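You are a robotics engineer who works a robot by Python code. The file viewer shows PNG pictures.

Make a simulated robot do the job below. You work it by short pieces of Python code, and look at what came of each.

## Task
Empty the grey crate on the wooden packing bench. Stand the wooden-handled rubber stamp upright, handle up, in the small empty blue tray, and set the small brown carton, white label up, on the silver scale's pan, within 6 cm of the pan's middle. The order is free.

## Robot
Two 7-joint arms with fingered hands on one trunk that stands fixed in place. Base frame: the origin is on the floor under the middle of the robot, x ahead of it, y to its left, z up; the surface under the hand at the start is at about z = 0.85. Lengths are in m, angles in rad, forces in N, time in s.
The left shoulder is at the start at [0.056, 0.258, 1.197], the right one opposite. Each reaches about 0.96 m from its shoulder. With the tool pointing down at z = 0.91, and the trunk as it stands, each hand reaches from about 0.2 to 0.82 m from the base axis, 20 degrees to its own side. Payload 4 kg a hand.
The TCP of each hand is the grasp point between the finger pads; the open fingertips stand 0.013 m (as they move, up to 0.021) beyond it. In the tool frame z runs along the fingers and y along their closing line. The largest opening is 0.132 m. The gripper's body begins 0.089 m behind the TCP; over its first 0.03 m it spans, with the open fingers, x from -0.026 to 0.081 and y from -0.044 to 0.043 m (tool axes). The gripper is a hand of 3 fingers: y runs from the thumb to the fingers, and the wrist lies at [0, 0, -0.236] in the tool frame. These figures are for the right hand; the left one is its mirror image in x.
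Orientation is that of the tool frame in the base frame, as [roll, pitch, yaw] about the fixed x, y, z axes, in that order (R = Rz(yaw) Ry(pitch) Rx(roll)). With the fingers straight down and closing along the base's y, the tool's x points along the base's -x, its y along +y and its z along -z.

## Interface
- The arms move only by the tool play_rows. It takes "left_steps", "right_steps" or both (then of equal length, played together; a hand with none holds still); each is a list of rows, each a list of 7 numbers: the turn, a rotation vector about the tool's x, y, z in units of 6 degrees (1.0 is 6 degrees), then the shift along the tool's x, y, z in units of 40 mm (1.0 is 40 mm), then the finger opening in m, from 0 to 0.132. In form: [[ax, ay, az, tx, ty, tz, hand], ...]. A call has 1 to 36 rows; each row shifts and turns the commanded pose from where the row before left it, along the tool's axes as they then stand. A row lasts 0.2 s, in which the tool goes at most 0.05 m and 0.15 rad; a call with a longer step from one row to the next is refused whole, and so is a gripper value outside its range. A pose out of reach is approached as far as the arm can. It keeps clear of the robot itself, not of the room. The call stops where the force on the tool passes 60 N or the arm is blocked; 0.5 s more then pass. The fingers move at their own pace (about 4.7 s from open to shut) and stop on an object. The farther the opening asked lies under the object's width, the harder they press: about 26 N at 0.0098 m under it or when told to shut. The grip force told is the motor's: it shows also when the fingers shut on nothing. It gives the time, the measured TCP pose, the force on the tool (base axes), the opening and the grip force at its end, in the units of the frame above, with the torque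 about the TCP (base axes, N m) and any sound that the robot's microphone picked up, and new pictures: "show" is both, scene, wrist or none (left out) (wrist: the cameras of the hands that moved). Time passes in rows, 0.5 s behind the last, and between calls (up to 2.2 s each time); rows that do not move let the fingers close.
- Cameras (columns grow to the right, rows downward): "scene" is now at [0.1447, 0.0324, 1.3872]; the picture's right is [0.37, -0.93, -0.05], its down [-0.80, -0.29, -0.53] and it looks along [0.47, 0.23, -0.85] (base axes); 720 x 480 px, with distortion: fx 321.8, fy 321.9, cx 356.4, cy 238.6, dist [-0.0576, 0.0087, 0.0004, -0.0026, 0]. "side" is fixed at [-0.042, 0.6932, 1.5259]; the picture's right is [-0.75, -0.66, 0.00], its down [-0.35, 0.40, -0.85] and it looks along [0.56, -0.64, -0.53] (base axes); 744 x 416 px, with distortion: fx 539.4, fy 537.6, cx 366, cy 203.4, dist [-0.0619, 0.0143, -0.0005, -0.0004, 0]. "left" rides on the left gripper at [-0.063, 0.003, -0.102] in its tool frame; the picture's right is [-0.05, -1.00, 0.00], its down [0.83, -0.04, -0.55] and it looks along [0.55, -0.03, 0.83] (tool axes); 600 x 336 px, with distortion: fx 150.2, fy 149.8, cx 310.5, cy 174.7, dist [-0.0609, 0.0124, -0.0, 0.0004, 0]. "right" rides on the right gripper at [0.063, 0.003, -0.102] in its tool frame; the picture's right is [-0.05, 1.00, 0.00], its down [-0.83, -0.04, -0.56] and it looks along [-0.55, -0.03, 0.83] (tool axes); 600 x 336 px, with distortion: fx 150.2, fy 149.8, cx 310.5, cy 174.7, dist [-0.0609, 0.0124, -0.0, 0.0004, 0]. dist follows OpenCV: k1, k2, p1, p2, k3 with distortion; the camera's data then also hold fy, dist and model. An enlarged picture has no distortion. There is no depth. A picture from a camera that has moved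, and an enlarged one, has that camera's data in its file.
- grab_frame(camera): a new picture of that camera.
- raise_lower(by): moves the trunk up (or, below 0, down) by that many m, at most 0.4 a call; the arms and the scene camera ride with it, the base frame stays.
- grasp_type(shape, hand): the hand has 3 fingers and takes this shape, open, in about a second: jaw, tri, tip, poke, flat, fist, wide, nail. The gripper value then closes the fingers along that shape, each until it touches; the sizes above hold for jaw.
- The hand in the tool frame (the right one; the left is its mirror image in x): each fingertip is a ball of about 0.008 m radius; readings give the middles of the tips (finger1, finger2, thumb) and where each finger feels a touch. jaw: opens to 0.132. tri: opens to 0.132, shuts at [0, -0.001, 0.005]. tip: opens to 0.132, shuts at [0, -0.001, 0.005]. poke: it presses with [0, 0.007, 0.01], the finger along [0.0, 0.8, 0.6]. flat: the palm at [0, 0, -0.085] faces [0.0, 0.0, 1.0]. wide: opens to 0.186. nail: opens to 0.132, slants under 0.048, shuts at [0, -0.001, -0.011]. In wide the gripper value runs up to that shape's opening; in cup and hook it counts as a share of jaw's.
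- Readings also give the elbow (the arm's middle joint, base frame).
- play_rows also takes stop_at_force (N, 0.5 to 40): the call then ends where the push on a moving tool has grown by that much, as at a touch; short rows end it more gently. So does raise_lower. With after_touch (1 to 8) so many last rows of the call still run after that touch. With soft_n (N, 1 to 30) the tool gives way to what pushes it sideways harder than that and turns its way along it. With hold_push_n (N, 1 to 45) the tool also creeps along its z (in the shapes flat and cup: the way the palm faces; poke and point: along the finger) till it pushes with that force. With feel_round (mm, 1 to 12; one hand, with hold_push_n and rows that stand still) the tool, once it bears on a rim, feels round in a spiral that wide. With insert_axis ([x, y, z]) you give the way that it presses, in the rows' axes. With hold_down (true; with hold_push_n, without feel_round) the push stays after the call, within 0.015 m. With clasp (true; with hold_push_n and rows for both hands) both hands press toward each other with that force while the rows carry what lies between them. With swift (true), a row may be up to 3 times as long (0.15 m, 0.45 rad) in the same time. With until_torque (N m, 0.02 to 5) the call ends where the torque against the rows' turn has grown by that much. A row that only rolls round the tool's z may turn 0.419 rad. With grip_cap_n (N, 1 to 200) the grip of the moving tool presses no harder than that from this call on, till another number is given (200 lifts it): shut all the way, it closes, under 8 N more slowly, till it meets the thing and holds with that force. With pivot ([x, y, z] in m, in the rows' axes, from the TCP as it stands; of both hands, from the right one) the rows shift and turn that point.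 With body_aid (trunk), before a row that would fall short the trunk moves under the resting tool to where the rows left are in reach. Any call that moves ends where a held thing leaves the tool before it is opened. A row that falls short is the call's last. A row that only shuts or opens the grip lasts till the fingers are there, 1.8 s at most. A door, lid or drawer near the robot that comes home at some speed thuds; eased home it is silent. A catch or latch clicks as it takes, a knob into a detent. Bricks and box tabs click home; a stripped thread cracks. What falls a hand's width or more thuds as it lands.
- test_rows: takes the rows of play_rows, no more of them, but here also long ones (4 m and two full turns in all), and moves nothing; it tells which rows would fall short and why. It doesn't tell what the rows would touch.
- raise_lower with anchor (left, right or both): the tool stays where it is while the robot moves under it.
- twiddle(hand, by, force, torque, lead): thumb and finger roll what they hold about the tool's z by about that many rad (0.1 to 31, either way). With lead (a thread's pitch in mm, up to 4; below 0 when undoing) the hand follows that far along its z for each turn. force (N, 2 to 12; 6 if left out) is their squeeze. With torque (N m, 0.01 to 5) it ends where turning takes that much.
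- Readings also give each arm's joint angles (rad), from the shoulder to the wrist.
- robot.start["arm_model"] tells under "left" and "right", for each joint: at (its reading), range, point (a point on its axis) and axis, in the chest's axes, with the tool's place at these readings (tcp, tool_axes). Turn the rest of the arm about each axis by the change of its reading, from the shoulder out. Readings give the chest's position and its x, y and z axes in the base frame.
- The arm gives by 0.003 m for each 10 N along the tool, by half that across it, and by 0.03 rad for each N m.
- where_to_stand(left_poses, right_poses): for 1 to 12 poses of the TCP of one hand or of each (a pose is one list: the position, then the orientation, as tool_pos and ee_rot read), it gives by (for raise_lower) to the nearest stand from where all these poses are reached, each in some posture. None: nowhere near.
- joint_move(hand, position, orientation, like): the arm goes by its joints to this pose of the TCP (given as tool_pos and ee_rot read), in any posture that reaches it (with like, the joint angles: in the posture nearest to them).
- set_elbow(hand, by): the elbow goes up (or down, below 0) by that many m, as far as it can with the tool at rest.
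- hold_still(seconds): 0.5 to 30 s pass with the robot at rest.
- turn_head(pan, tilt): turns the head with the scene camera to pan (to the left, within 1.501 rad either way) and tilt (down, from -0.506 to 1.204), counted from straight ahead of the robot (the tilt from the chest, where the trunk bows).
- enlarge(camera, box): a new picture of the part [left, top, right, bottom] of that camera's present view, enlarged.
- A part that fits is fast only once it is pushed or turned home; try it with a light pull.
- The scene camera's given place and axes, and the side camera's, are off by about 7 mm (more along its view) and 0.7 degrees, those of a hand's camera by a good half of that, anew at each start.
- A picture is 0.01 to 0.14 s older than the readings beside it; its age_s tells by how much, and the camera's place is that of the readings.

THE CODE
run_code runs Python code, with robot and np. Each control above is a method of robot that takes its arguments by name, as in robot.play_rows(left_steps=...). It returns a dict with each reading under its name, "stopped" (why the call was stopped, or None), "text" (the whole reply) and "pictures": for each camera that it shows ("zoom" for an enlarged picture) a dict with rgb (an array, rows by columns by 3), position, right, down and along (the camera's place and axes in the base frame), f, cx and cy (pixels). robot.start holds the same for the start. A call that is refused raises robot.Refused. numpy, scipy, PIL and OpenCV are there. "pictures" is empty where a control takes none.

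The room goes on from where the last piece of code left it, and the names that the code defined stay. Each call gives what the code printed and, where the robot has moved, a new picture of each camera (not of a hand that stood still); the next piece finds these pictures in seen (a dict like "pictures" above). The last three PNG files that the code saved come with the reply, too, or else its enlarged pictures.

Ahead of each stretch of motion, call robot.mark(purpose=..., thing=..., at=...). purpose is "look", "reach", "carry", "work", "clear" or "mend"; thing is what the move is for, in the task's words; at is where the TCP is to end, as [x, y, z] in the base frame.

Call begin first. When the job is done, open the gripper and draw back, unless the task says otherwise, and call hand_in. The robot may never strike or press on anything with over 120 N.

Request:
begin()

```text
The code runs in /workdir/runs/start0.
t: 0.0
left_tool_pos: [0.5066, 0.4401, 1.087]
left_ee_rot: [-3.14, -0.002, 3.141]
left_force: [-0.1, -0.8, 0.2]
left_ft_torque: [-0.02, 0.02, -0.01]
left_opening: 0.1318
left_finger_force: 0.1
left_shape: jaw
left_fingertips: [[-0.0113, 0.0741, 0.0054], [0.0122, 0.0742, 0.0047], [0.0, -0.0749, 0.004]]
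left_joint angles: [1.356, 1.232, -0.794, 1.606, -1.682, 2.011, -1.267]
left_elbow: [0.1894, 0.5704, 1.1713]
right_tool_pos: [0.5403, -0.0589, 1.1791]
right_ee_rot: [-3.14, -0.001, -3.141]
right_force: [0.0, 0.6, 0.2]
right_ft_torque: [-0.01, 0.01, 0.0]
right_opening: 0.132
right_finger_force: 0.0
right_shape: jaw
right_fingertips: [[0.0116, 0.0743, 0.0053], [-0.0123, 0.0743, 0.0051], [0.0, -0.0755, 0.0043]]
right_joint angles: [1.861, 0.389, -1.206, 1.335, -1.527, 2.011, 2.553]
right_elbow: [0.3793, -0.3587, 1.2559]
trunk travel left (down, up): [-0.23, 0.231]
chest position: [0.0217, 0.0018, 1.202]
chest axes: [[0.9899, -0.0002, -0.142], [0.0, 1.0, -0.0015], [0.142, 0.0015, 0.9899]]
head pan, tilt: [0.38, 0.883]
at 0 s; pictures: scene, right, left, side
```

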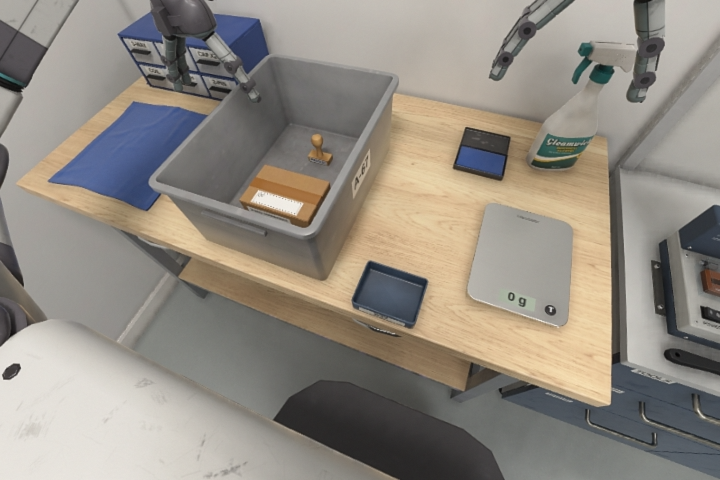

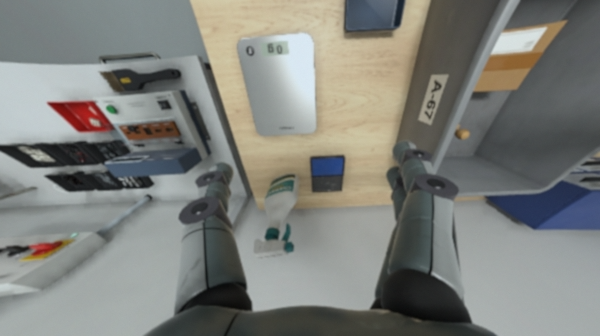

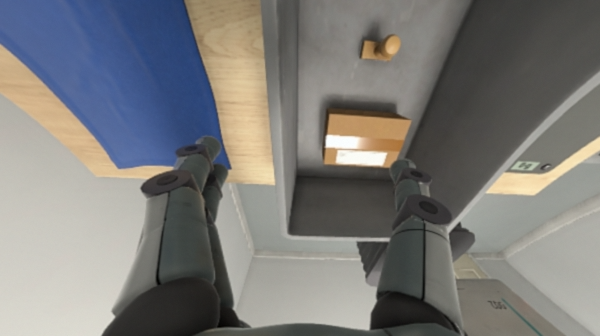

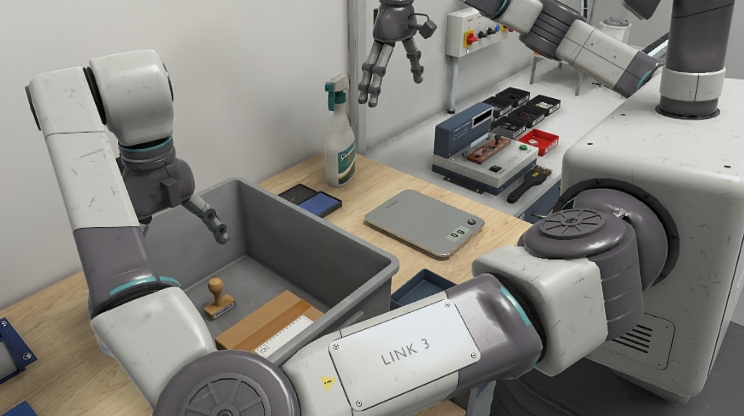

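```python
import json, cv2
from PIL import Image
print(robot.start.keys())
for k,p in robot.start['pictures'].items():
    print(k,{a:(b if a!='rgb' else b.shape) for a,b in p.items()})
print(robot.start['arm_model'])
z1=robot.enlarge(camera='scene',box=[220,110,370,240])['pictures']['zoom']
z2=robot.enlarge(camera='side',box=[180,250,340,370])['pictures']['zoom']
z3=robot.enlarge(camera='left',box=[290,10,450,190])['pictures']['zoom']
for z in (z1,z2,z3): print({a:(b if a!='rgb' else b.shape) for a,b in z.items()})
```

```text
dict_keys(['stopped', 'text', 't', 'left_tool_pos', 'left_ee_rot', 'left_force', 'left_ft_torque', 'left_opening', 'left_finger_force', 'left_shape', 'left_fingertips', 'left_joint angles', 'left_elbow', 'right_tool_pos', 'right_ee_rot', 'right_force', 'right_ft_torque', 'right_opening', 'right_finger_force', 'right_shape', 'right_fingertips', 'right_joint angles', 'right_elbow', 'trunk travel left (down, up)', 'chest position', 'chest axes', 'head pan, tilt', 'pictures', 'arm_model'])
scene {'position': array([0.1447, 0.0324, 1.3872]), 'right': array([ 0.3675, -0.9286, -0.0513]), 'down': array([-0.8004, -0.2877, -0.5259]), 'along': array([ 0.4736,  0.2343, -0.849 ]), 'f': 321.8, 'cx': 356.4, 'cy': 238.6, 'fy': 321.9, 'dist': array([-0.0576,  0.0087,  0.0004, -0.0026,  0.    ]), 'model': 'radial', 'age_s': 0.021, 'rgb': (480, 720, 3)}
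right {'position': array([ 0.4754, -0.0562,  1.2804]), 'right': array([ 5.150e-02,  9.987e-01, -7.000e-04]), 'down': array([ 0.8312, -0.0425,  0.5543]), 'along': array([ 0.5536, -0.0291, -0.8323]), 'f': 150.2, 'cx': 310.5, 'cy': 174.7, 'fy': 149.8, 'dist': array([-0.0609,  0.0124, -0.    ,  0.0004,  0.    ]), 'model': 'radial', 'age_s': 0.03, 'rgb': (336, 600, 3)}
left {'position': array([0.5706, 0.4423, 1.1908]), 'right': array([ 0.0536, -0.9985,  0.0019]), 'down': array([-0.8302, -0.0435,  0.5557]), 'along': array([-0.5549, -0.0313, -0.8314]), 'f': 150.2, 'cx': 310.5, 'cy': 174.7, 'fy': 149.8, 'dist': array([-0.0609,  0.0124, -0.    ,  0.0004,  0.    ]), 'model': 'radial', 'age_s': 0.044, 'rgb': (336, 600, 3)}
side {'position': array([-0.042 ,  0.6932,  1.5259]), 'right': array([-0.7539, -0.657 ,  0.    ]), 'down': array([-0.3503,  0.402 , -0.846 ]), 'along': array([ 0.5558, -0.6378, -0.5332]), 'f': 539.4, 'cx': 366.0, 'cy': 203.4, 'fy': 537.6, 'dist': array([-0.0619,  0.0143, -0.0005, -0.0004,  0.    ]), 'model': 'radial', 'age_s': 0.022, 'rgb': (416, 744, 3)}
{'left': {'at': [1.35542, 1.23203, -0.79447, 1.6057, -1.68285, 2.00975, -1.26763], 'range': [[-1.15192, 2.96706], [-0.40143, 2.56563], [-2.56563, 2.56563], [0.03491, 2.51327], [-2.86234, 2.86234], [-2.00713, 2.00713], [-3.00197, 3.00197]], 'point': [[0.0348, 0.1828, 0.0007], [0.0348, 0.2564, 0.0008], [0.0679, 0.3525, -0.0062], [0.1704, 0.5693, -0.0053], [0.2761, 0.5665, 0.0582], [0.4577, 0.4358, 0.1935], [0.4657, 0.4359, 0.1391]], 'axis': [[0.0002, -1.0, -0.0015], [0.2095, -0.0014, 0.9778], [-0.3247, -0.9433, 0.0682], [0.4966, -0.2315, -0.8365], [-0.7931, 0.2705, -0.5457], [0.2949, 0.9545, 0.0446], [-0.1453, -0.0013, 0.9894]], 'slides': [False, False, False, False, False, False, False], 'tcp': [0.492, 0.4361, -0.0403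], 'tool_axes': [[-0.9894, -0.0003, -0.1453], [-0.0005, 1.0, 0.0013], [0.1453, 0.0013, -0.9894]]}, 'right': {'at': [1.86122, 0.38834, -1.2055, 1.33588, -1.52699, 2.01132, 2.55359], 'range': [[-1.15192, 2.96706], [-0.40143, 2.56563], [-2.56563, 2.56563], [0.03491, 2.51327], [-2.86234, 2.86234], [-2.00713, 2.00713], [-3.00197, 3.00197]], 'point': [[0.0349, -0.1865, 0.0001], [0.0349, -0.26, 0.0], [0.1251, -0.2986, 0.0273], [0.3431, -0.3614, 0.1051], [0.4203, -0.2898, 0.1692], [0.4766, -0.0633, 0.287], [0.4845, -0.0632, 0.2326]], 'axis': [[0.0002, -1.0, -0.0015], [0.2904, 0.0015, -0.9569], [0.8857, -0.3789, 0.2682], [-0.4006, -0.3319, 0.854], [0.4342, 0.752, 0.496], [-0.8236, 0.5545, -0.1196], [0.145, 0.0018, -0.9894]], 'slides': [False, False, False, False, False, False, False], 'tcp': [0.5108, -0.0628, 0.0532], 'tool_axes': [[-0.9894, -0.0002, -0.145], [-0.0005, 1.0, 0.0018], [0.145, 0.0018, -0.9894]]}}
{'position': array([0.1447, 0.0324, 1.3872]), 'right': array([ 0.3675, -0.9286, -0.0513]), 'down': array([-0.8004, -0.2877, -0.5259]), 'along': array([ 0.4736,  0.2343, -0.849 ]), 'f': 1173.3, 'cx': 587.1, 'cy': 477.1, 'age_s': 0.021, 'rgb': (482, 720, 3)}
{'position': array([-0.042 ,  0.6932,  1.5259]), 'right': array([-0.7539, -0.657 ,  0.    ]), 'down': array([-0.3503,  0.402 , -0.846 ]), 'along': array([ 0.5558, -0.6378, -0.5332]), 'f': 1834.5, 'cx': 736.5, 'cy': -159.4, 'age_s': 0.022, 'rgb': (417, 744, 3)}
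{'position': array([0.5706, 0.4423, 1.1908]), 'right': array([ 0.0536, -0.9985,  0.0019]), 'down': array([-0.8302, -0.0435,  0.5557]), 'along': array([-0.5549, -0.0313, -0.8314]), 'f': 256.3, 'cx': 190.3, 'cy': 304.3, 'age_s': 0.044, 'rgb': (332, 600, 3)}
at 0 s; pictures: 002_zoom.png, 003_zoom.png, 004_zoom.png
```

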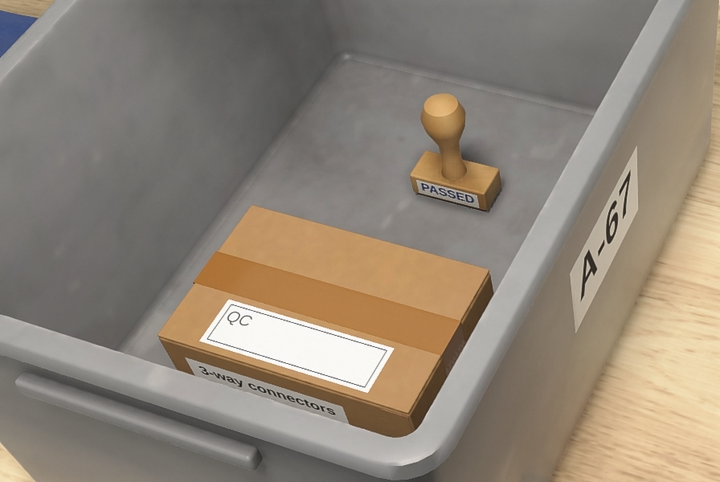

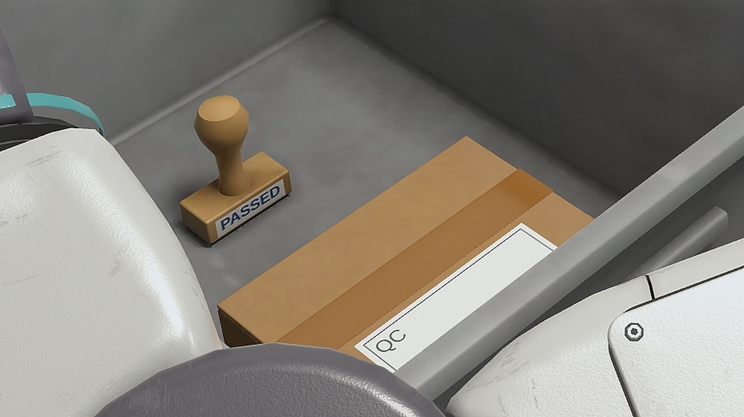

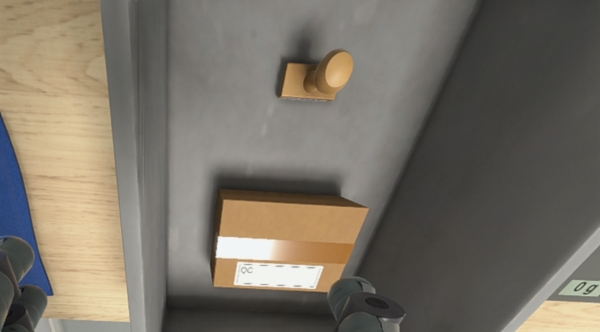

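```python
from scipy.spatial.transform import Rotation as Rot
np.set_printoptions(precision=4,suppress=True)
P0=robot.start['pictures']
def ray(p,u,v):
    fx=p['f'];fy=p.get('fy',fx)
    if 'dist' in p:
        K=np.array([[fx,0,p['cx']],[0,fy,p['cy']],[0,0,1]])
        x,y=cv2.undistortPointsIter(np.array([[[u,v]]],float),K,np.array(p['dist']),None,None,(3,100,1e-9))[0,0]
    else: x=(u-p['cx'])/fx;y=(v-p['cy'])/fy
    d=x*np.array(p['right'])+y*np.array(p['down'])+np.array(p['along'])
    return np.array(p['position']),d/np.linalg.norm(d)
def onz(p,u,v,z):
    o,d=ray(p,u,v);return o+d*(z-o[2])/d[2]
def tri(*obs):
    A=np.zeros((3,3));b=np.zeros(3);rs=[ray(*o) for o in obs]
    for o,d in rs:
        M=np.eye(3)-np.outer(d,d);A+=M;b+=M@o
    X=np.linalg.solve(A,b)
    return X,np.array([np.linalg.norm(np.cross(X-o,d)) for o,d in rs])
def proj(p,X):
    d=np.array(X)-p['position'];x=d@p['right']/(d@p['along']);y=d@p['down']/(d@p['along'])
    if 'dist' in p:
        k1,k2,p1,p2,k3=p['dist'];r=x*x+y*y;s=1+k1*r+k2*r*r
        x,y=x*s+2*p1*x*y+p2*(r+2*x*x),y*s+p1*(r+2*y*y)+2*p2*x*y
    return np.array([p['cx']+p['f']*x,p['cy']+p.get('fy',p['f'])*y])
print('stamp top',tri((z1,441,105),(z2,219,108),(z3,340,69)),tri((z1,441,105),(z2,219,108)))
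print('carton far-left',tri((z1,252,206),(z2,218,304),(z3,223,199)),tri((z1,252,206),(z2,218,304)))
print('carton far-right',tri((z1,489,269),(z2,466,136),(z3,368,208)),tri((z1,489,269),(z2,466,136)))
print('carton near-left',tri((z1,159,335),(z3,213,286)))
print('label nl',tri((z1,200,341),(z3,234,287)))
print('label fl',tri((z1,229,299),(z2,355,346),(z3,236,262)))
print('label fr',tri((z1,393,348),(z2,522,223),(z3,324,266)))
print('stamp base top near-left',tri((z1,410,177),(z2,207,226)))
print('stamp base top near-right',tri((z1,485,195),(z2,288,170)))
print('stamp base top far-right',tri((z1,499,169),(z2,261,151)))
print('stamp base top far-left',tri((z1,425,151),(z2,180,203)))
print('stamp base bot near-left',tri((z1,414,194),(z2,211,246)))
print('stamp base bot near-right',tri((z1,487,211),(z2,291,193)))
print('crate inner floor far right',tri((z1,600,113),(z2,328,17)))
z4=robot.enlarge(camera='scene',box=[335,245,445,340])['pictures']['zoom']
z5=robot.enlarge(camera='scene',box=[440,190,600,340])['pictures']['zoom']
z6=robot.enlarge(camera='side',box=[350,175,510,320])['pictures']['zoom']
```

```text
stamp top (array([0.6145, 0.3323, 0.9256]), array([0.0039, 0.0007, 0.0045])) (array([0.6114, 0.3339, 0.9263]), array([0.0013, 0.0013]))
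carton far-left (array([0.5146, 0.4067, 0.914 ]), array([0.0028, 0.0008, 0.0022])) (array([0.5121, 0.4072, 0.916 ]), array([0.0011, 0.0011]))
carton far-right (array([0.5143, 0.2586, 0.9161]), array([0.003 , 0.0007, 0.0035])) (array([0.5123, 0.2601, 0.9166]), array([0.0011, 0.0011]))
carton near-left (array([0.4142, 0.4061, 0.9147]), array([0.0011, 0.0011]))
label nl (array([0.4161, 0.3807, 0.9181]), array([0.001, 0.001]))
label fl (array([0.448 , 0.3827, 0.9159]), array([0.0014, 0.0004, 0.0011]))
label fr (array([0.4481, 0.2825, 0.9171]), array([0.0032, 0.0011, 0.0039]))
stamp base top near-left (array([0.5997, 0.3592, 0.8725]), array([0.0011, 0.0011]))
stamp base top near-right (array([0.6006, 0.3081, 0.8734]), array([0.0017, 0.0017]))
stamp base top far-right (array([0.623 , 0.3086, 0.8739]), array([0.0014, 0.0014]))
stamp base top far-left (array([0.6221, 0.3593, 0.8741]), array([0.0011, 0.0011]))
stamp base bot near-left (array([0.5997, 0.3592, 0.8584]), array([0.0013, 0.0013]))
stamp base bot near-right (array([0.6007, 0.3089, 0.8586]), array([0.0011, 0.0011]))
crate inner floor far right (array([0.6395, 0.246 , 0.9192]), array([0.0002, 0.0002]))
at 0 s; pictures: 005_zoom.png, 006_zoom.png, 007_zoom.png
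```

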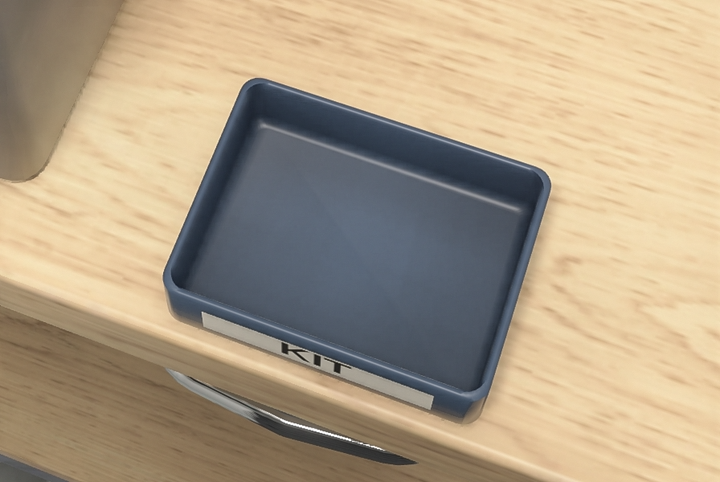

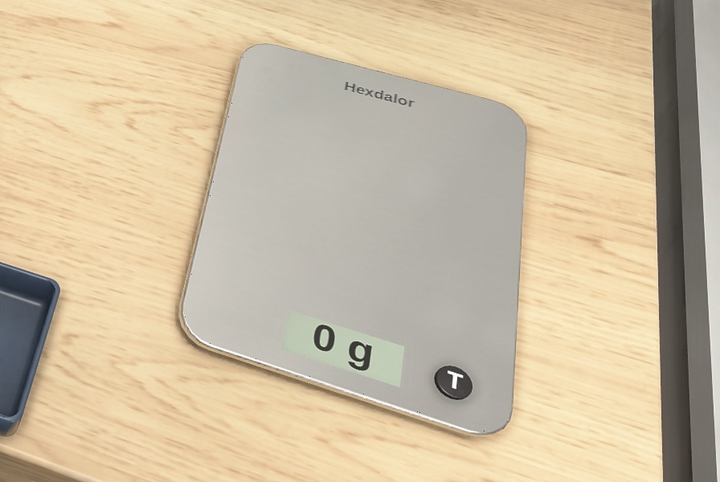

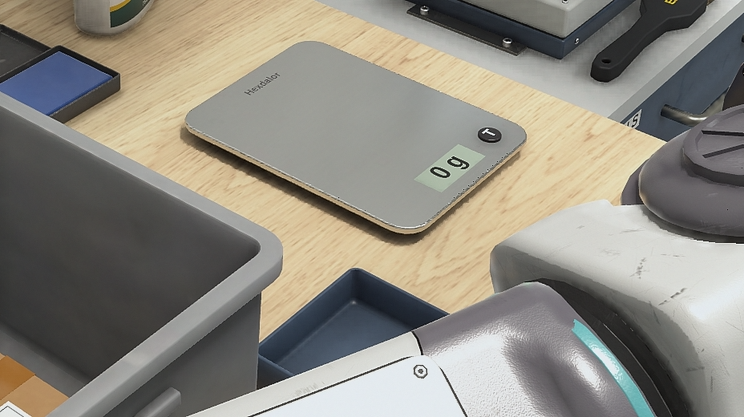

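```python
print('T',tri((z5,455,380),(z6,489,132)))
print('display fl',tri((z5,291,311),(z6,414,179)))
print('display fr',tri((z5,406,346),(z6,460,144)))
print('display nr',tri((z5,400,388),(z6,486,156)))
print('Hex',tri((z5,378,94),(z6,262,83)))
print('tray far right',tri((z4,547,172),(z6,354,268)))
zs=0.872
for uv in [(243,38),(530,106),(511,443),(176,338)]: print('scale',onz(z5,*uv,zs))
for uv in [(176,119),(306,34),(537,133),(413,238)]: print('scale side',onz(z6,*uv,zs))
for uv in [(250,74),(554,171),(486,404),(159,284)]: print('tray',onz(z4,*uv,0.88))
S=P0['scene'];D=P0['side'];L=P0['left'];Rr=P0['right']
print('crate near-right',tri((S,311,236),(D,398,263)))
print('crate far-right',tri((S,398,75),(D,238,178)))
print('crate near-left',tri((S,149,182),(L,280,238)))
zc=1.02
for uv in [(311,238),(399,74),(268,54),(147,183)]: print('crate',onz(S,*uv,zc))
for uv in [(322,281),(207,240),(17,183),(610,405),(607,137)]: print('bench',onz(S,*uv,0.85))
z7=robot.enlarge(camera='scene',box=[130,40,420,290])['pictures']['zoom']
z8=robot.enlarge(camera='right',box=[220,0,420,150])['pictures']['zoom']
z9=robot.enlarge(camera='side',box=[120,150,420,360])['pictures']['zoom']
```

```text
T (array([ 0.4131, -0.1758,  0.8779]), array([0.0023, 0.0023]))
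display fl (array([ 0.4253, -0.0942,  0.8731]), array([0.0021, 0.0021]))
display fr (array([ 0.4243, -0.1524,  0.8747]), array([0.0014, 0.0014]))
display nr (array([ 0.4005, -0.1516,  0.8746]), array([0.0021, 0.0021]))
Hex (array([ 0.5888, -0.1224,  0.8732]), array([0.0025, 0.0025]))
tray far right (array([0.3921, 0.0281, 0.8843]), array([0.0011, 0.0011]))
scale [ 0.6035 -0.0386  0.872 ]
scale [ 0.6071 -0.2073  0.872 ]
scale [ 0.3893 -0.206   0.872 ]
scale [ 0.3867 -0.0401  0.872 ]
scale side [ 0.6109 -0.0417  0.872 ]
scale side [ 0.6139 -0.21    0.872 ]
scale side [ 0.3918 -0.2072  0.872 ]
scale side [ 0.3903 -0.0381  0.872 ]
tray [0.3938 0.1354 0.88  ]
tray [0.3942 0.0257 0.88  ]
tray [0.3095 0.025  0.88  ]
tray [0.3101 0.1363 0.88  ]
crate near-right (array([0.331 , 0.1912, 1.0272]), array([0.002, 0.002]))
crate far-right (array([0.7134, 0.1907, 1.0315]), array([0.0008, 0.0008]))
crate near-left (array([0.3301, 0.4804, 1.0322]), array([0.0041, 0.0041]))
crate [0.3295 0.1922 1.02  ]
crate [0.7374 0.1952 1.02  ]
crate [0.7309 0.4948 1.02  ]
crate [0.3334 0.4911 1.02  ]
bench [0.3382 0.2064 0.85  ]
bench [0.3383 0.4661 0.85  ]
bench [0.3083 1.0503 0.85  ]
bench [ 0.3015 -0.2855  0.85  ]
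bench [ 0.9225 -0.289   0.85  ]
at 0 s; pictures: 008_zoom.png, 009_zoom.png, 010_zoom.png
```

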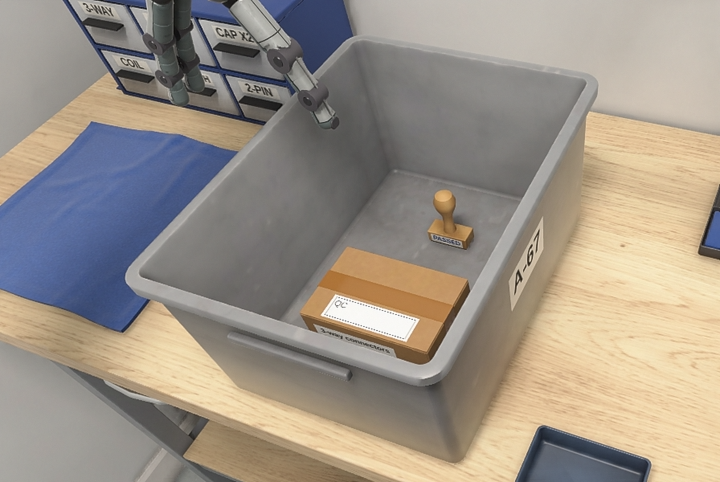

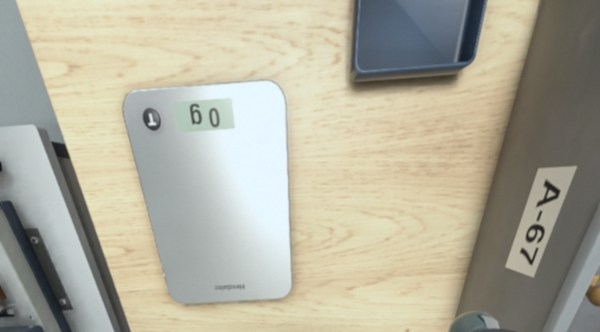

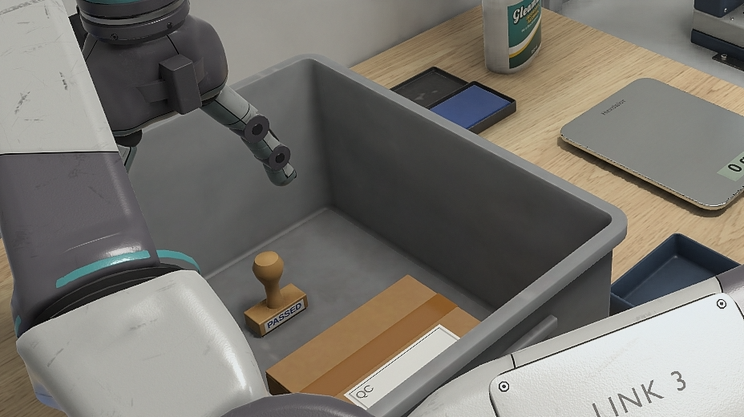

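```python
from scipy.spatial.transform import Slerp
def Rof(rpy): return Rot.from_euler('xyz',rpy)
def Rdown(yaw): return Rot.from_euler('z',yaw)*Rot.from_matrix(np.diag([-1.,1,-1]))
def pose(r,h): return np.array(r[h+'_tool_pos']),Rof(r[h+'_ee_rot'])
def to_rows(p,R,seq):
    rows=[]
    for q,Q,g in seq:
        t=R.inv().apply(np.array(q)-p)/0.04
        a=(R.inv()*Q).as_rotvec()/np.radians(6)
        rows.append([*map(float,a),*map(float,t),float(g)]);p=np.array(q);R=Q
    return rows
last=robot.start
p,R=pose(last,'left')
Y=Rdown(np.pi/2)
route=[([0.611,0.334,1.06],Y,.06),([0.611,0.334,0.91],Y,.06),([0.60,0.33,1.115],Y,.06),([0.352,0.081,1.115],Y,.06),([0.352,0.081,0.91],Y,.06),([0.352,0.081,1.08],Y,.06),([0.463,0.333,1.08],Y,.06),([0.463,0.333,0.89],Y,.06),([0.463,0.333,1.10],Y,.06),([0.505,-0.123,1.10],Y,.06),([0.505,-0.123,0.905],Y,.06)]
t=robot.test_rows(left_steps=to_rows(p,R,route));print(t)
t=robot.test_rows(left_steps=to_rows(p,R,route[:9]));print(t['text'])
pr,RR=pose(last,'right')
rr=[(pr,RR,.132)]*6+[([0.48,-0.40,1.17],RR,.132)]*5
t=robot.test_rows(left_steps=to_rows(p,R,route),right_steps=to_rows(pr,RR,rr));print(t['text'])
e=list(Y.as_euler('xyz'));e2=list(Rdown(-np.pi/2).as_euler('xyz'))
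print(robot.where_to_stand(left_poses=[list(q)+e for q,_,_ in route])['text'])
print(robot.where_to_stand(right_poses=[[0.463,0.333,0.89]+e,[0.463,0.333,1.10]+e])['text'])
```

```text
{'stopped': None, 'text': 'left hand would fall short: row 10, 11 (row 10: the arm would meet the other arm; short by 0.129 m and 0.0 rad; the last pose is in reach with the trunk moved by -0.05 m; with body_aid the robot looks for a place from which the rows are in reach)\nleft fingertips at the last pose, as now bent (base frame): [[0.431, -0.113, 0.902], [0.431, -0.137, 0.902], [0.58, -0.125, 0.903]]', 'left hand would fall short': 'row 10, 11 (row 10: the arm would meet the other arm; short by 0.129 m and 0.0 rad; the last pose is in reach with the trunk moved by -0.05 m; with body_aid the robot looks for a place from which the rows are in reach)', 'left fingertips at the last pose, as now bent (base frame)': [[0.431, -0.113, 0.902], [0.431, -0.137, 0.902], [0.58, -0.125, 0.903]], 'pictures': {}}
every row is in reach
left fingertips at the last pose, as now bent (base frame): [[0.388, 0.343, 1.097], [0.388, 0.319, 1.097], [0.537, 0.331, 1.098]]
every row is in reach
left fingertips at the last pose, as now bent (base frame): [[0.431, -0.113, 0.902], [0.431, -0.137, 0.902], [0.58, -0.125, 0.903]]
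right fingertips at the last pose, as now bent (base frame): [[0.466, -0.328, 1.166], [0.49, -0.328, 1.166], [0.478, -0.477, 1.167]]
by: -0.1
by: None
at 0 s; pictures: scene, side
```

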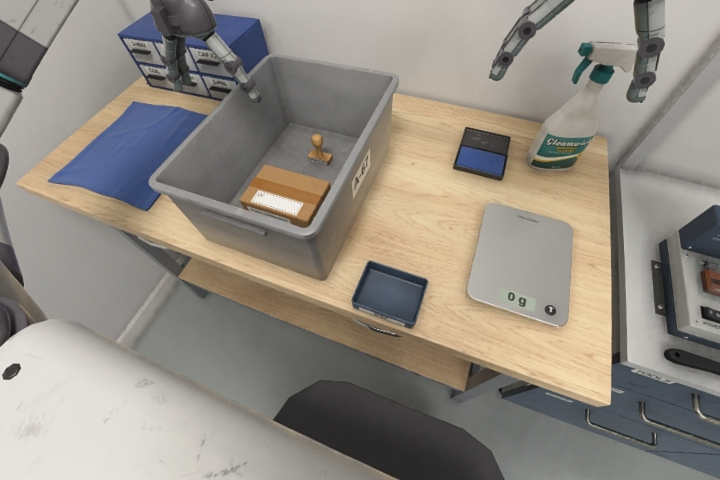

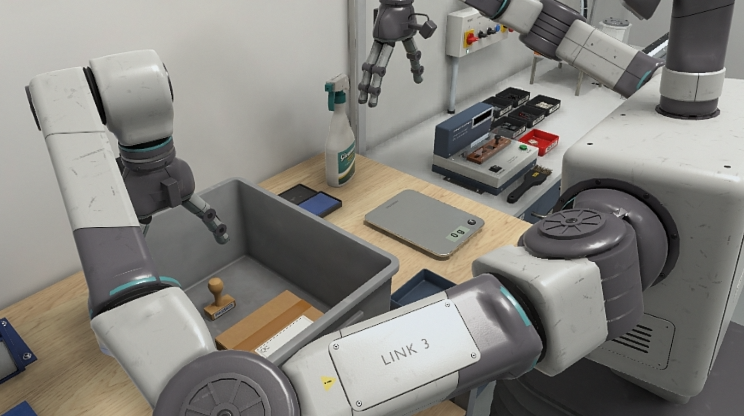

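```python
def curve(pts,rad):
    pts=[np.array(q,float) for q in pts]
    if np.isscalar(rad): rad=[rad]*(len(pts)-2)
    out=[pts[0]]
    for i in range(1,len(pts)-1):
        a,b,c=pts[i-1:i+2];r=rad[i-1]
        r1,r2=(r,r) if np.isscalar(r) else r
        A=b+(a-b)/np.linalg.norm(a-b)*r1;C=b+(c-b)/np.linalg.norm(c-b)*r2
        for s in np.linspace(0,1,30): out.append((1-s)**2*A+2*s*(1-s)*b+s*s*C)
    out.append(pts[-1]);out=np.array(out)
    d=np.r_[0,np.cumsum(np.linalg.norm(np.diff(out,axis=0),axis=1)+1e-12)]
    return (lambda s:np.array([np.interp(s*d[-1],d,out[:,k]) for k in range(3)])),d[-1]
def prof(n,a=3,b=3):
    w=np.array([min(1,(i+1)/(a+1),(n-i)/(b+1)) for i in range(n)]);return np.cumsum(w)/w.sum()
def plan(h,pts,R1,g,n,rad=0.04,a=3,b=3,nrot=None):
    p,R=pose(last,h);f,Ln=curve([p]+list(pts),rad);s=prof(n,a,b)
    nrot=nrot or n;sr=np.r_[prof(nrot,2,2),np.ones(n-nrot)].clip(0,1)
    sl=Slerp([0,1],Rot.concatenate([R,R1]))
    gs=[g]*n if np.isscalar(g) else g
    seq=[(f(s[i]),sl(sr[i]),gs[i]) for i in range(n)]
    return to_rows(p,R,seq),seq
AM=robot.start['arm_model']
def fk(r,h,q=None):
    m=AM[h];q=np.array(r[h+'_joint angles'] if q is None else q)
    pts=np.array(m['point']+[m['tcp']]);ax=np.array(m['axis']+m['tool_axes'])
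    for i in range(7):
        Q=Rot.from_rotvec(ax[i]/np.linalg.norm(ax[i])*(q[i]-m['at'][i]))
        pts[i+1:]=pts[i]+Q.apply(pts[i+1:]-pts[i]);ax[i+1:]=Q.apply(ax[i+1:])
    C=np.array(r['chest axes']);return np.array(r['chest position'])+pts@C,ax@C
print(fk(last,'left')[0])
n=16
rows,seq=plan('left',[[0.611,0.334,1.087],[0.611,0.334,1.0]],Y,list(np.linspace(0.126,0.06,13))+[0.06]*3,n,rad=[(0.07,0.06)],nrot=14)
for q,Q,g in seq: print(q,round(Q.as_euler('xyz')[2],2),round(g,3))
print(robot.test_rows(left_steps=rows)['text'])
robot.mark(purpose='reach',thing='wooden-handled rubber stamp',at=[0.611,0.334,0.91])
last=robot.play_rows(left_steps=rows);print(last['text']);print(fk(last,'left')[0])
```

```text
[[0.0562 0.1846 1.1975]
 [0.0563 0.2582 1.1975]
 [0.088  0.3543 1.1857]
 [0.1896 0.5711 1.1718]
 [0.3032 0.5683 1.2198]
 [0.502  0.4377 1.3284]
 [0.5022 0.4377 1.2734]
 [0.5027 0.4376 1.0921]]
[0.5095 0.4372 1.087 ] -3.1 0.126
[0.5152 0.4314 1.087 ] -3.01 0.12
[0.5237 0.4227 1.087 ] -2.88 0.115
[0.5351 0.4111 1.087 ] -2.75 0.11
[0.5465 0.3995 1.087 ] -2.62 0.104
[0.5579 0.3879 1.087 ] -2.49 0.098
[0.5693 0.3763 1.0866] -2.36 0.093
[0.5806 0.3649 1.0843] -2.23 0.088
[0.5914 0.354  1.0789] -2.09 0.082
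[0.6006 0.3446 1.0695] -1.96 0.076
[0.6071 0.338  1.0562] -1.83 0.071
[0.6103 0.3347 1.0406] -1.7 0.066
[0.611  0.334  1.0244] -1.61 0.06
[0.611  0.334  1.0122] -1.57 0.06
[0.611  0.334  1.0041] -1.57 0.06
[0.611 0.334 1.   ] -1.57 0.06
every row is in reach
left fingertips at the last pose, as now bent (base frame): [[0.537, 0.344, 0.997], [0.537, 0.32, 0.997], [0.686, 0.332, 0.999]]
t: 3.7
left_tool_pos: [0.6124, 0.3339, 1.0009]
left_ee_rot: [3.138, 0.0, -1.574]
left_force: [0.1, -0.4, -0.7]
left_ft_torque: [0.04, 0.01, -0.05]
left_opening: 0.0593
left_finger_force: 0.1
left_shape: jaw
left_fingertips: [[-0.012, 0.0383, 0.0056], [0.0116, 0.0376, 0.0042], [0.0008, -0.0394, 0.0041]]
left_joint angles: [1.524, 0.911, -1.182, 1.36, -1.737, 1.784, 0.405]
left_elbow: [0.2831, 0.5108, 1.1675]
right_tool_pos: [0.5403, -0.0589, 1.1789]
right_ee_rot: [-3.14, -0.001, -3.141]
right_force: [-0.7, 0.6, 0.3]
right_ft_torque: [-0.02, -0.04, 0.02]
right_opening: 0.132
right_finger_force: 0.0
right_shape: jaw
right_fingertips: [[0.0116, 0.0743, 0.0053], [-0.0123, 0.0743, 0.0051], [0.0, -0.0755, 0.0043]]
right_joint angles: [1.859, 0.387, -1.208, 1.337, -1.527, 2.011, 2.555]
right_elbow: [0.3767, -0.3594, 1.2585]
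left joints allow a turn about the tool's z of: [3.316, -2.618]
trunk travel left (down, up): [-0.23, 0.231]
chest position: [0.0219, 0.0009, 1.2028]
chest axes: [[0.9899, -0.0002, -0.1414], [0.0, 1.0, -0.0011], [0.1414, 0.0011, 0.9899]]
head pan, tilt: [0.38, 0.883]
[[0.0564 0.1837 1.1984]
 [0.0565 0.2573 1.1984]
 [0.1179 0.3378 1.1869]
 [0.2859 0.5078 1.1678]
 [0.4062 0.4895 1.1877]
 [0.6074 0.3311 1.2407]
 [0.6073 0.3312 1.1857]
 [0.6072 0.3317 1.0044]]
at 4 s; pictures: scene, left, side
```

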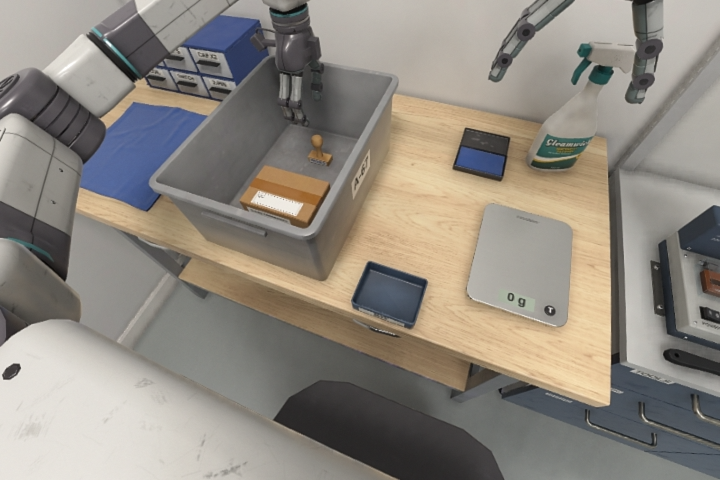

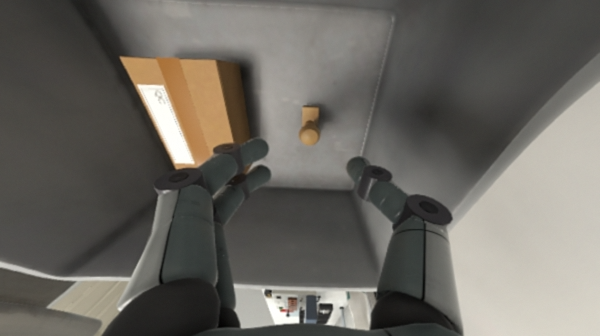

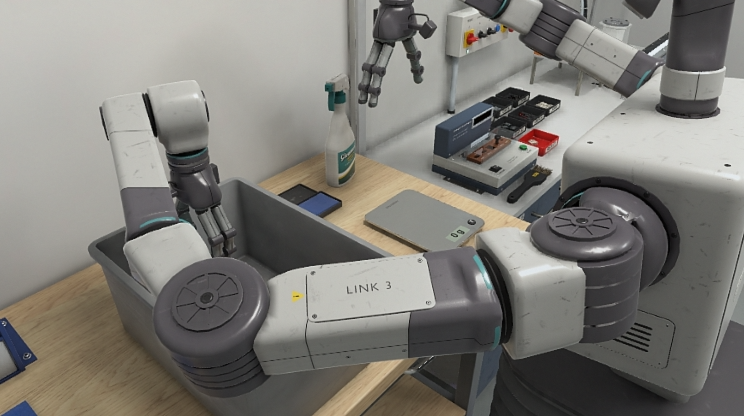

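```python
def tips(r,h='left'):
    p,R=pose(r,h);return p+R.apply(np.array(r[h+'_fingertips']))
def show(z,pts,name,sc=1):
    im=np.ascontiguousarray(z['rgb']).astype(np.uint8).copy()
    if sc!=1: im=cv2.resize(im,None,fx=sc,fy=sc,interpolation=cv2.INTER_CUBIC)
    for X in pts:
        u=proj(z,X);print(name,np.array(X),u)
        cv2.drawMarker(im,tuple(int(round(a*sc)) for a in u),(255,0,0),cv2.MARKER_CROSS,7,1)
    Image.fromarray(im).save(name+'.png')
a1=robot.enlarge(camera='left',box=[230,95,390,195])['pictures']['zoom']
a2=robot.enlarge(camera='scene',box=[260,75,360,175])['pictures']['zoom']
a3=robot.enlarge(camera='left',box=[100,40,280,180])['pictures']['zoom']
T=list(tips(last))
show(a1,T+[[0.611,0.334,0.926]],'a1');show(a2,T+[[0.611,0.334,0.926]],'a2')
cc=[[0.513,0.407,0.916],[0.513,0.26,0.916],[0.413,0.26,0.916],[0.413,0.407,0.916]]
show(a3,cc,'a3')
```

```text
a1 [0.5741 0.346  0.9954] [146.8027 183.0283]
a1 [0.5747 0.3224 0.9968] [159.0886 266.9808]
a1 [0.6518 0.333  0.9967] [453.1129 245.6114]
a1 [0.611 0.334 0.926] [298.738 141.428]
a2 [0.5741 0.346  0.9954] [298.9662 220.6068]
a2 [0.5747 0.3224 0.9968] [351.0483 228.4844]
a2 [0.6518 0.333  0.9967] [408.3606 110.8019]
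a2 [0.611 0.334 0.926] [391.5084 303.9906]
a3 [0.513 0.407 0.916] [371.501   57.4867]
a3 [0.513 0.26  0.916] [436.5129 326.2466]
a3 [0.413 0.26  0.916] [289.5868 320.0658]
a3 [0.413 0.407 0.916] [141.4289  43.3511]
at 4 s; pictures: a1.png, a2.png, a3.png
```

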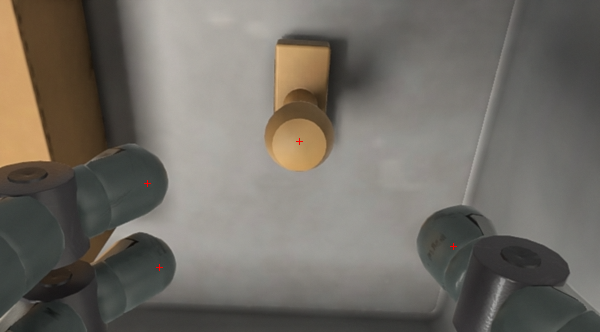

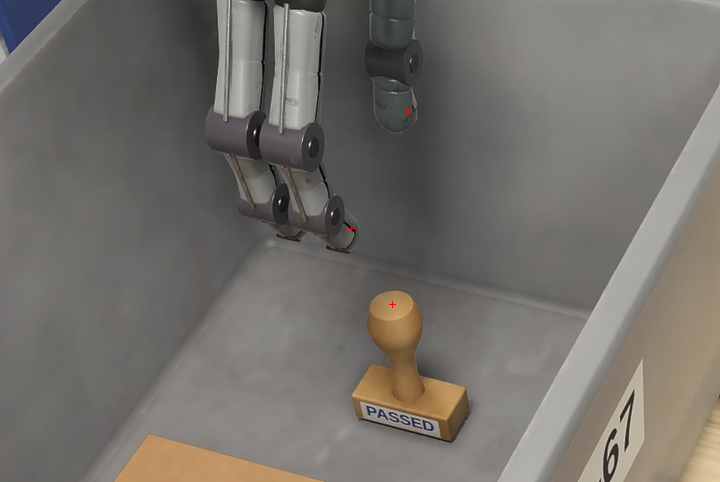

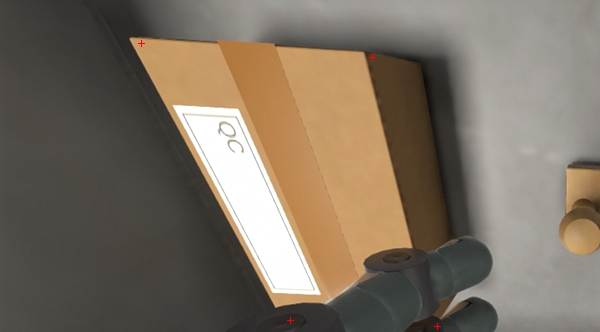

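```python
from scipy.optimize import least_squares
b1=robot.enlarge(camera='scene',box=[480,30,660,120])['pictures']['zoom']
b2=robot.enlarge(camera='side',box=[340,50,450,120])['pictures']['zoom']
b3=robot.enlarge(camera='side',box=[180,205,280,275])['pictures']['zoom']
TR=list(tips(last,'right'))
show(b1,TR,'b1');show(b2,TR,'b2');show(b3,T,'b3')
print(a1['f'],a2['f'],a3['f'],b1['f'],b2['f'],b3['f'])
```

```text
b1 [0.5287 0.0154 1.1735] [ 82.4144 255.5793]
b1 [0.5526 0.0154 1.1737] [ 93.3686 214.5942]
b1 [ 0.5403 -0.1344  1.1747] [627.6757 314.3032]
b2 [0.5287 0.0154 1.1735] [251.5834 320.022 ]
b2 [0.5526 0.0154 1.1737] [190.8963 299.8421]
b2 [ 0.5403 -0.1344  1.1747] [519.402  178.4359]
b3 [0.5741 0.346  0.9954] [290.5831 340.3665]
b3 [0.5747 0.3224 0.9968] [361.0583 294.276 ]
b3 [0.6518 0.333  0.9967] [164.0321 202.1218]
482.5 1507.2 330.3 1141.0 3162.6 3174.2
at 4 s; pictures: b1.png, b2.png, b3.png
```

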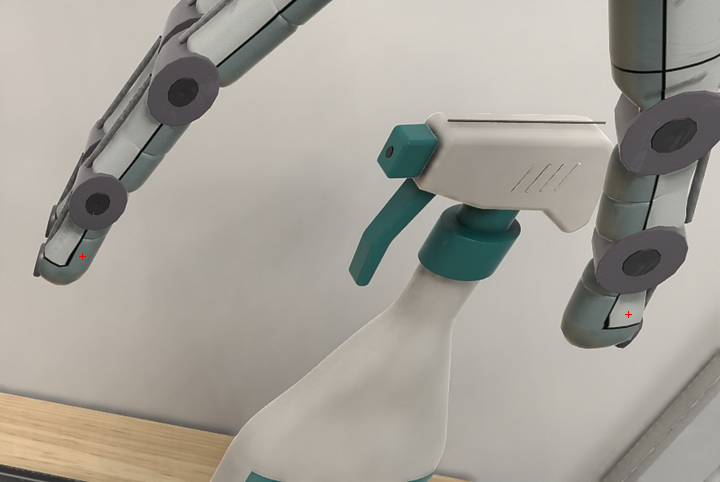

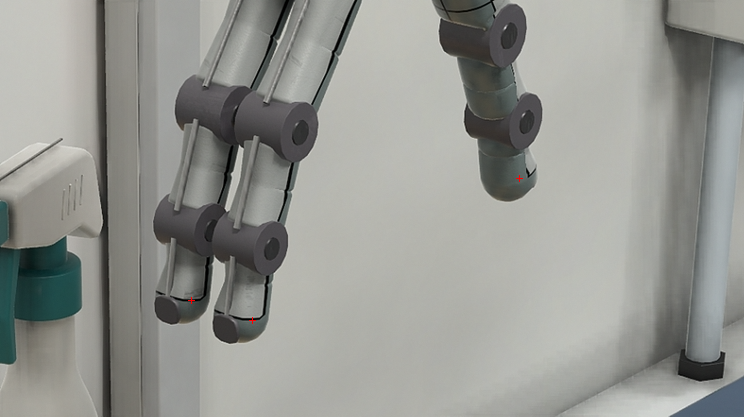

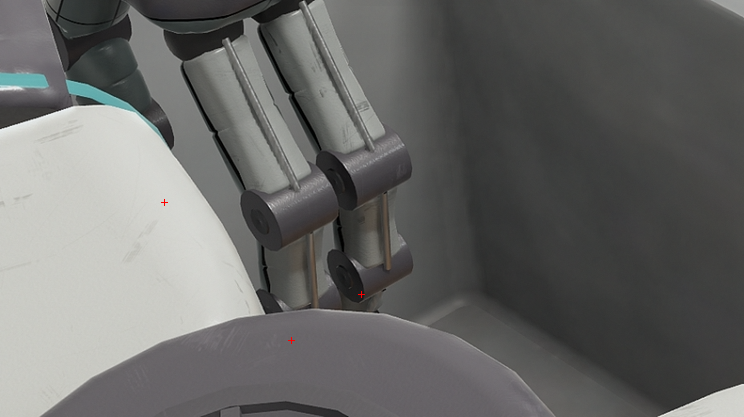

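```python
def corr(p,e):
    M=np.array([p['right'],p['down'],p['along']]).T
    M2=M@Rot.from_rotvec(e[:3]).as_matrix()
    q=dict(p);q['position']=np.array(p['position'])+M@e[3:];q['right'],q['down'],q['along']=M2.T;return q
known=[(0,a2,(396,112),T[2]),(0,a2,(338,229),T[1]),(0,b1,(63,260),TR[0]),(0,b1,(594,318),TR[2]),
 (1,b2,(243,317),TR[0]),(1,b2,(183,297),TR[1]),(1,b2,(506,176),TR[2]),
 (2,a1,(135,178),T[0]),(2,a1,(146,262),T[1]),(2,a1,(449,238),T[2])]
feat={'stop':[(0,z1,(441,105)),(1,z2,(219,108)),(2,z3,(340,69)),(2,a1,(299,145)),(0,a2,(392,305))],
'cFL':[(0,z1,(252,206)),(1,z2,(218,304)),(2,z3,(223,199)),(2,a3,(364,52))],
'cFR':[(0,z1,(489,269)),(1,z2,(466,136)),(2,z3,(368,208))],
'cNL':[(0,z1,(159,335)),(2,z3,(213,286)),(2,a3,(130,38))],
'lFL':[(0,z1,(229,299)),(1,z2,(355,346)),(2,z3,(236,262)),(2,a3,(241,109))],
'lFR':[(0,z1,(393,348)),(1,z2,(522,223)),(2,z3,(324,266)),(2,a3,(320,295))],
'lNL':[(0,z1,(200,341)),(2,z3,(234,287)),(2,a3,(173,105))],
'sNL':[(0,z1,(410,177)),(1,z2,(207,226)),(2,a1,(277,44))],
'sFL':[(0,z1,(425,151)),(1,z2,(180,203)),(2,a1,(330,47))],
'sNR':[(0,z1,(485,195)),(1,z2,(288,170))],
'sbNL':[(0,z1,(414,194)),(1,z2,(211,246))],
'T':[(0,z5,(455,380)),(1,z6,(489,132))],
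'dFL':[(0,z5,(291,311)),(1,z6,(414,179))],
'dNR':[(0,z5,(400,388)),(1,z6,(486,156))],
'Hex':[(0,z5,(378,94)),(1,z6,(262,83))],
'tFR':[(0,z4,(547,172)),(1,z6,(354,268))]}
def solve():
    names=list(feat);X0=[tri(*[(p,*uv) for _,p,uv in feat[k]])[0] for k in names]
    sig=np.array([[.008]*3+[.005,.005,.008]]*2+[[.005]*3+[.003,.003,.004]])
    def res(x):
        E=x[:18].reshape(3,6);X=x[18:].reshape(-1,3);r=list((E/sig).ravel())
        for c,p,uv,W in known: r+=list((proj(corr(p,E[c]),W)-uv)/3)
        for k,W in zip(names,X):
            for c,p,uv in feat[k]: r+=list((proj(corr(p,E[c]),W)-uv)/1.7)
        return np.array(r)
    s=least_squares(res,np.r_[np.zeros(18),np.ravel(X0)],loss='soft_l1',x_scale=0.01)
    print('rms',np.sqrt(np.mean(s.fun**2)),np.abs(s.fun).max())
    return s.x[:18].reshape(3,6),dict(zip(names,s.x[18:].reshape(-1,3)))
E,F=solve();print(E)
for k in F: print(k,F[k])
print('cNR',onz(corr(z1,E[0]),409,413,F['cFR'][2]))
zt=F['tFR'][2];zs=F['Hex'][2]
tr=np.array([onz(corr(z4,E[0]),*uv,zt) for uv in [(250,74),(554,171),(486,404),(159,284)]]);print(tr,tr.mean(0))
sc=np.array([onz(corr(z5,E[0]),*uv,zs) for uv in [(243,38),(530,106),(511,443),(176,338)]]);print(sc,sc.mean(0))
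Sc=corr(S,E[0]);Dc=corr(D,E[1])
print(tri((Sc,311,236),(Dc,398,263)),tri((Sc,398,75),(Dc,238,178)))
A=corr(a1,E[2]);print('knob',onz(A,264,137,0.914),onz(A,334,137,0.914))
c1=robot.enlarge(camera='scene',box=[298,128,342,170])['pictures']['zoom']
show(corr(c1,E[0]),[F['stop']-[0,0,d] for d in np.arange(0,0.071,0.01)],'c1')
```

```text
rms 0.45643702260469976 1.9521752339879679
[[-0.0001  0.0018 -0.0004  0.004   0.001  -0.0045]
 [-0.0028  0.0069  0.0009 -0.0033 -0.0022  0.0007]
 [-0.0002  0.0001 -0.0022  0.0015  0.0009  0.006 ]]
stop [0.6129 0.3298 0.925 ]
cFL [0.5133 0.4043 0.9145]
cFR [0.5136 0.2561 0.9144]
cNL [0.414  0.4039 0.9148]
lFL [0.4481 0.3801 0.9148]
lFR [0.4474 0.2805 0.9157]
lNL [0.4175 0.3797 0.9154]
sNL [0.6013 0.3553 0.8704]
sFL [0.6243 0.3554 0.8717]
sNR [0.6022 0.3039 0.8712]
sbNL [0.6013 0.3553 0.8563]
T [ 0.4147 -0.186   0.8715]
dFL [ 0.4268 -0.1026  0.8676]
dNR [ 0.402  -0.1613  0.8684]
Hex [ 0.5909 -0.1307  0.869 ]
tFR [0.3934 0.0217 0.8799]
cNR [0.4138 0.2552 0.9144]
[[0.3942 0.13   0.8799]
 [0.3947 0.0196 0.8799]
 [0.3094 0.0189 0.8799]
 [0.31   0.1309 0.8799]] [0.3521 0.0748 0.8799]
[[ 0.6079 -0.0457  0.869 ]
 [ 0.6118 -0.2167  0.869 ]
 [ 0.391  -0.2151  0.869 ]
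 [ 0.3884 -0.0471  0.869 ]] [ 0.4998 -0.1312  0.869 ]
(array([0.3318, 0.1874, 1.0249]), array([0.0014, 0.0014])) (array([0.7147, 0.1857, 1.0305]), array([0.003, 0.003]))
knob [0.5989 0.3284 0.914 ] [0.6263 0.3299 0.914 ]
c1 [0.6129 0.3298 0.925 ] [319.3435 113.0179]
c1 [0.6129 0.3298 0.915 ] [327.4494 154.3452]
c1 [0.6129 0.3298 0.905 ] [335.3604 194.6794]
c1 [0.6129 0.3298 0.895 ] [343.0836 234.0556]
c1 [0.6129 0.3298 0.885 ] [350.6255 272.5077]
c1 [0.6129 0.3298 0.875 ] [357.9924 310.0679]
c1 [0.6129 0.3298 0.865 ] [365.1904 346.7667]
c1 [0.6129 0.3298 0.855 ] [372.2253 382.6335]
at 4 s; pictures: c1.png
```

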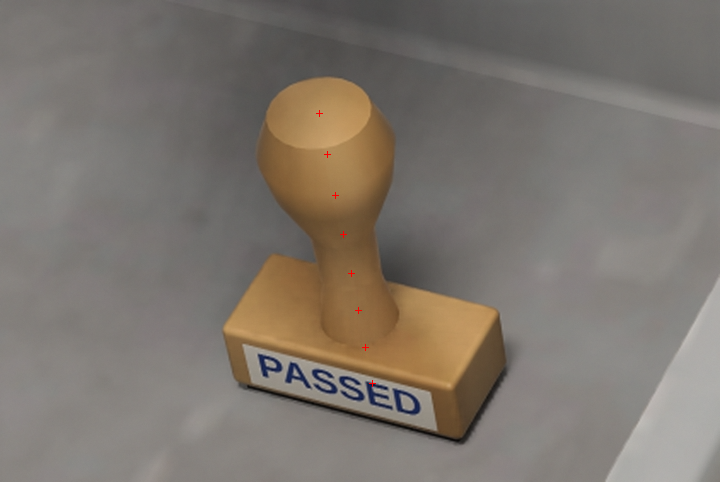

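```python
def brief(r,keys=('stopped','t','left_tool_pos','left_ee_rot','left_force','left_ft_torque','left_opening','left_finger_force','left_fingertips','left_joint angles','left_elbow')):
    print('\n'.join(l for l in r['text'].split('\n') if not l.startswith(('right_','trunk','chest axes','head'))),'\nstopped:',r['stopped'],'\n')
G=[0.614,0.330,0.917]
rows,seq=plan('left',[G],Y,list(np.linspace(0.057,0.04,7)),7,a=2,b=3)
rows+=[[0,0,0,0,0,0,0.04]]+[[0,0,0,0,0,0,0.0]]*2
robot.mark(purpose='reach',thing='wooden-handled rubber stamp',at=G)
last=robot.play_rows(left_steps=rows,grip_cap_n=10);brief(last)
g1=robot.enlarge(camera='left',box=[240,100,380,200])['pictures']['zoom']
g2=robot.enlarge(camera='scene',box=[280,100,360,180])['pictures']['zoom']
```

```text
t: 8.0
left_tool_pos: [0.613, 0.328, 0.9196]
left_ee_rot: [-3.137, 0.003, -1.568]
left_force: [0.6, 0.6, 0.0]
left_mean force: [0.08, -0.15, -0.06]
left_ft_torque: [-0.03, 0.02, 0.01]
left_opening: 0.0152
left_finger_force: 8.5
left_shape: jaw
left_fingertips: [[-0.0125, 0.017, 0.0067], [0.0117, 0.0163, 0.0049], [-0.0002, -0.0159, 0.0041]]
left_touch: [[-0.008, 0.013, 0.0035], [0.0068, 0.0121, 0.003], [-0.0009, -0.0095, 0.0019]]
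left_joint angles: [1.403, 0.911, -1.215, 1.368, -1.782, 1.637, 0.421]
left_elbow: [0.2758, 0.5076, 1.1423]
left joints allow a turn about the tool's z of: [3.316, -2.618]
chest position: [0.0218, 0.0009, 1.2028] 
stopped: None
at 8 s; pictures: scene, left, side, 028_zoom.png, 029_zoom.png
```

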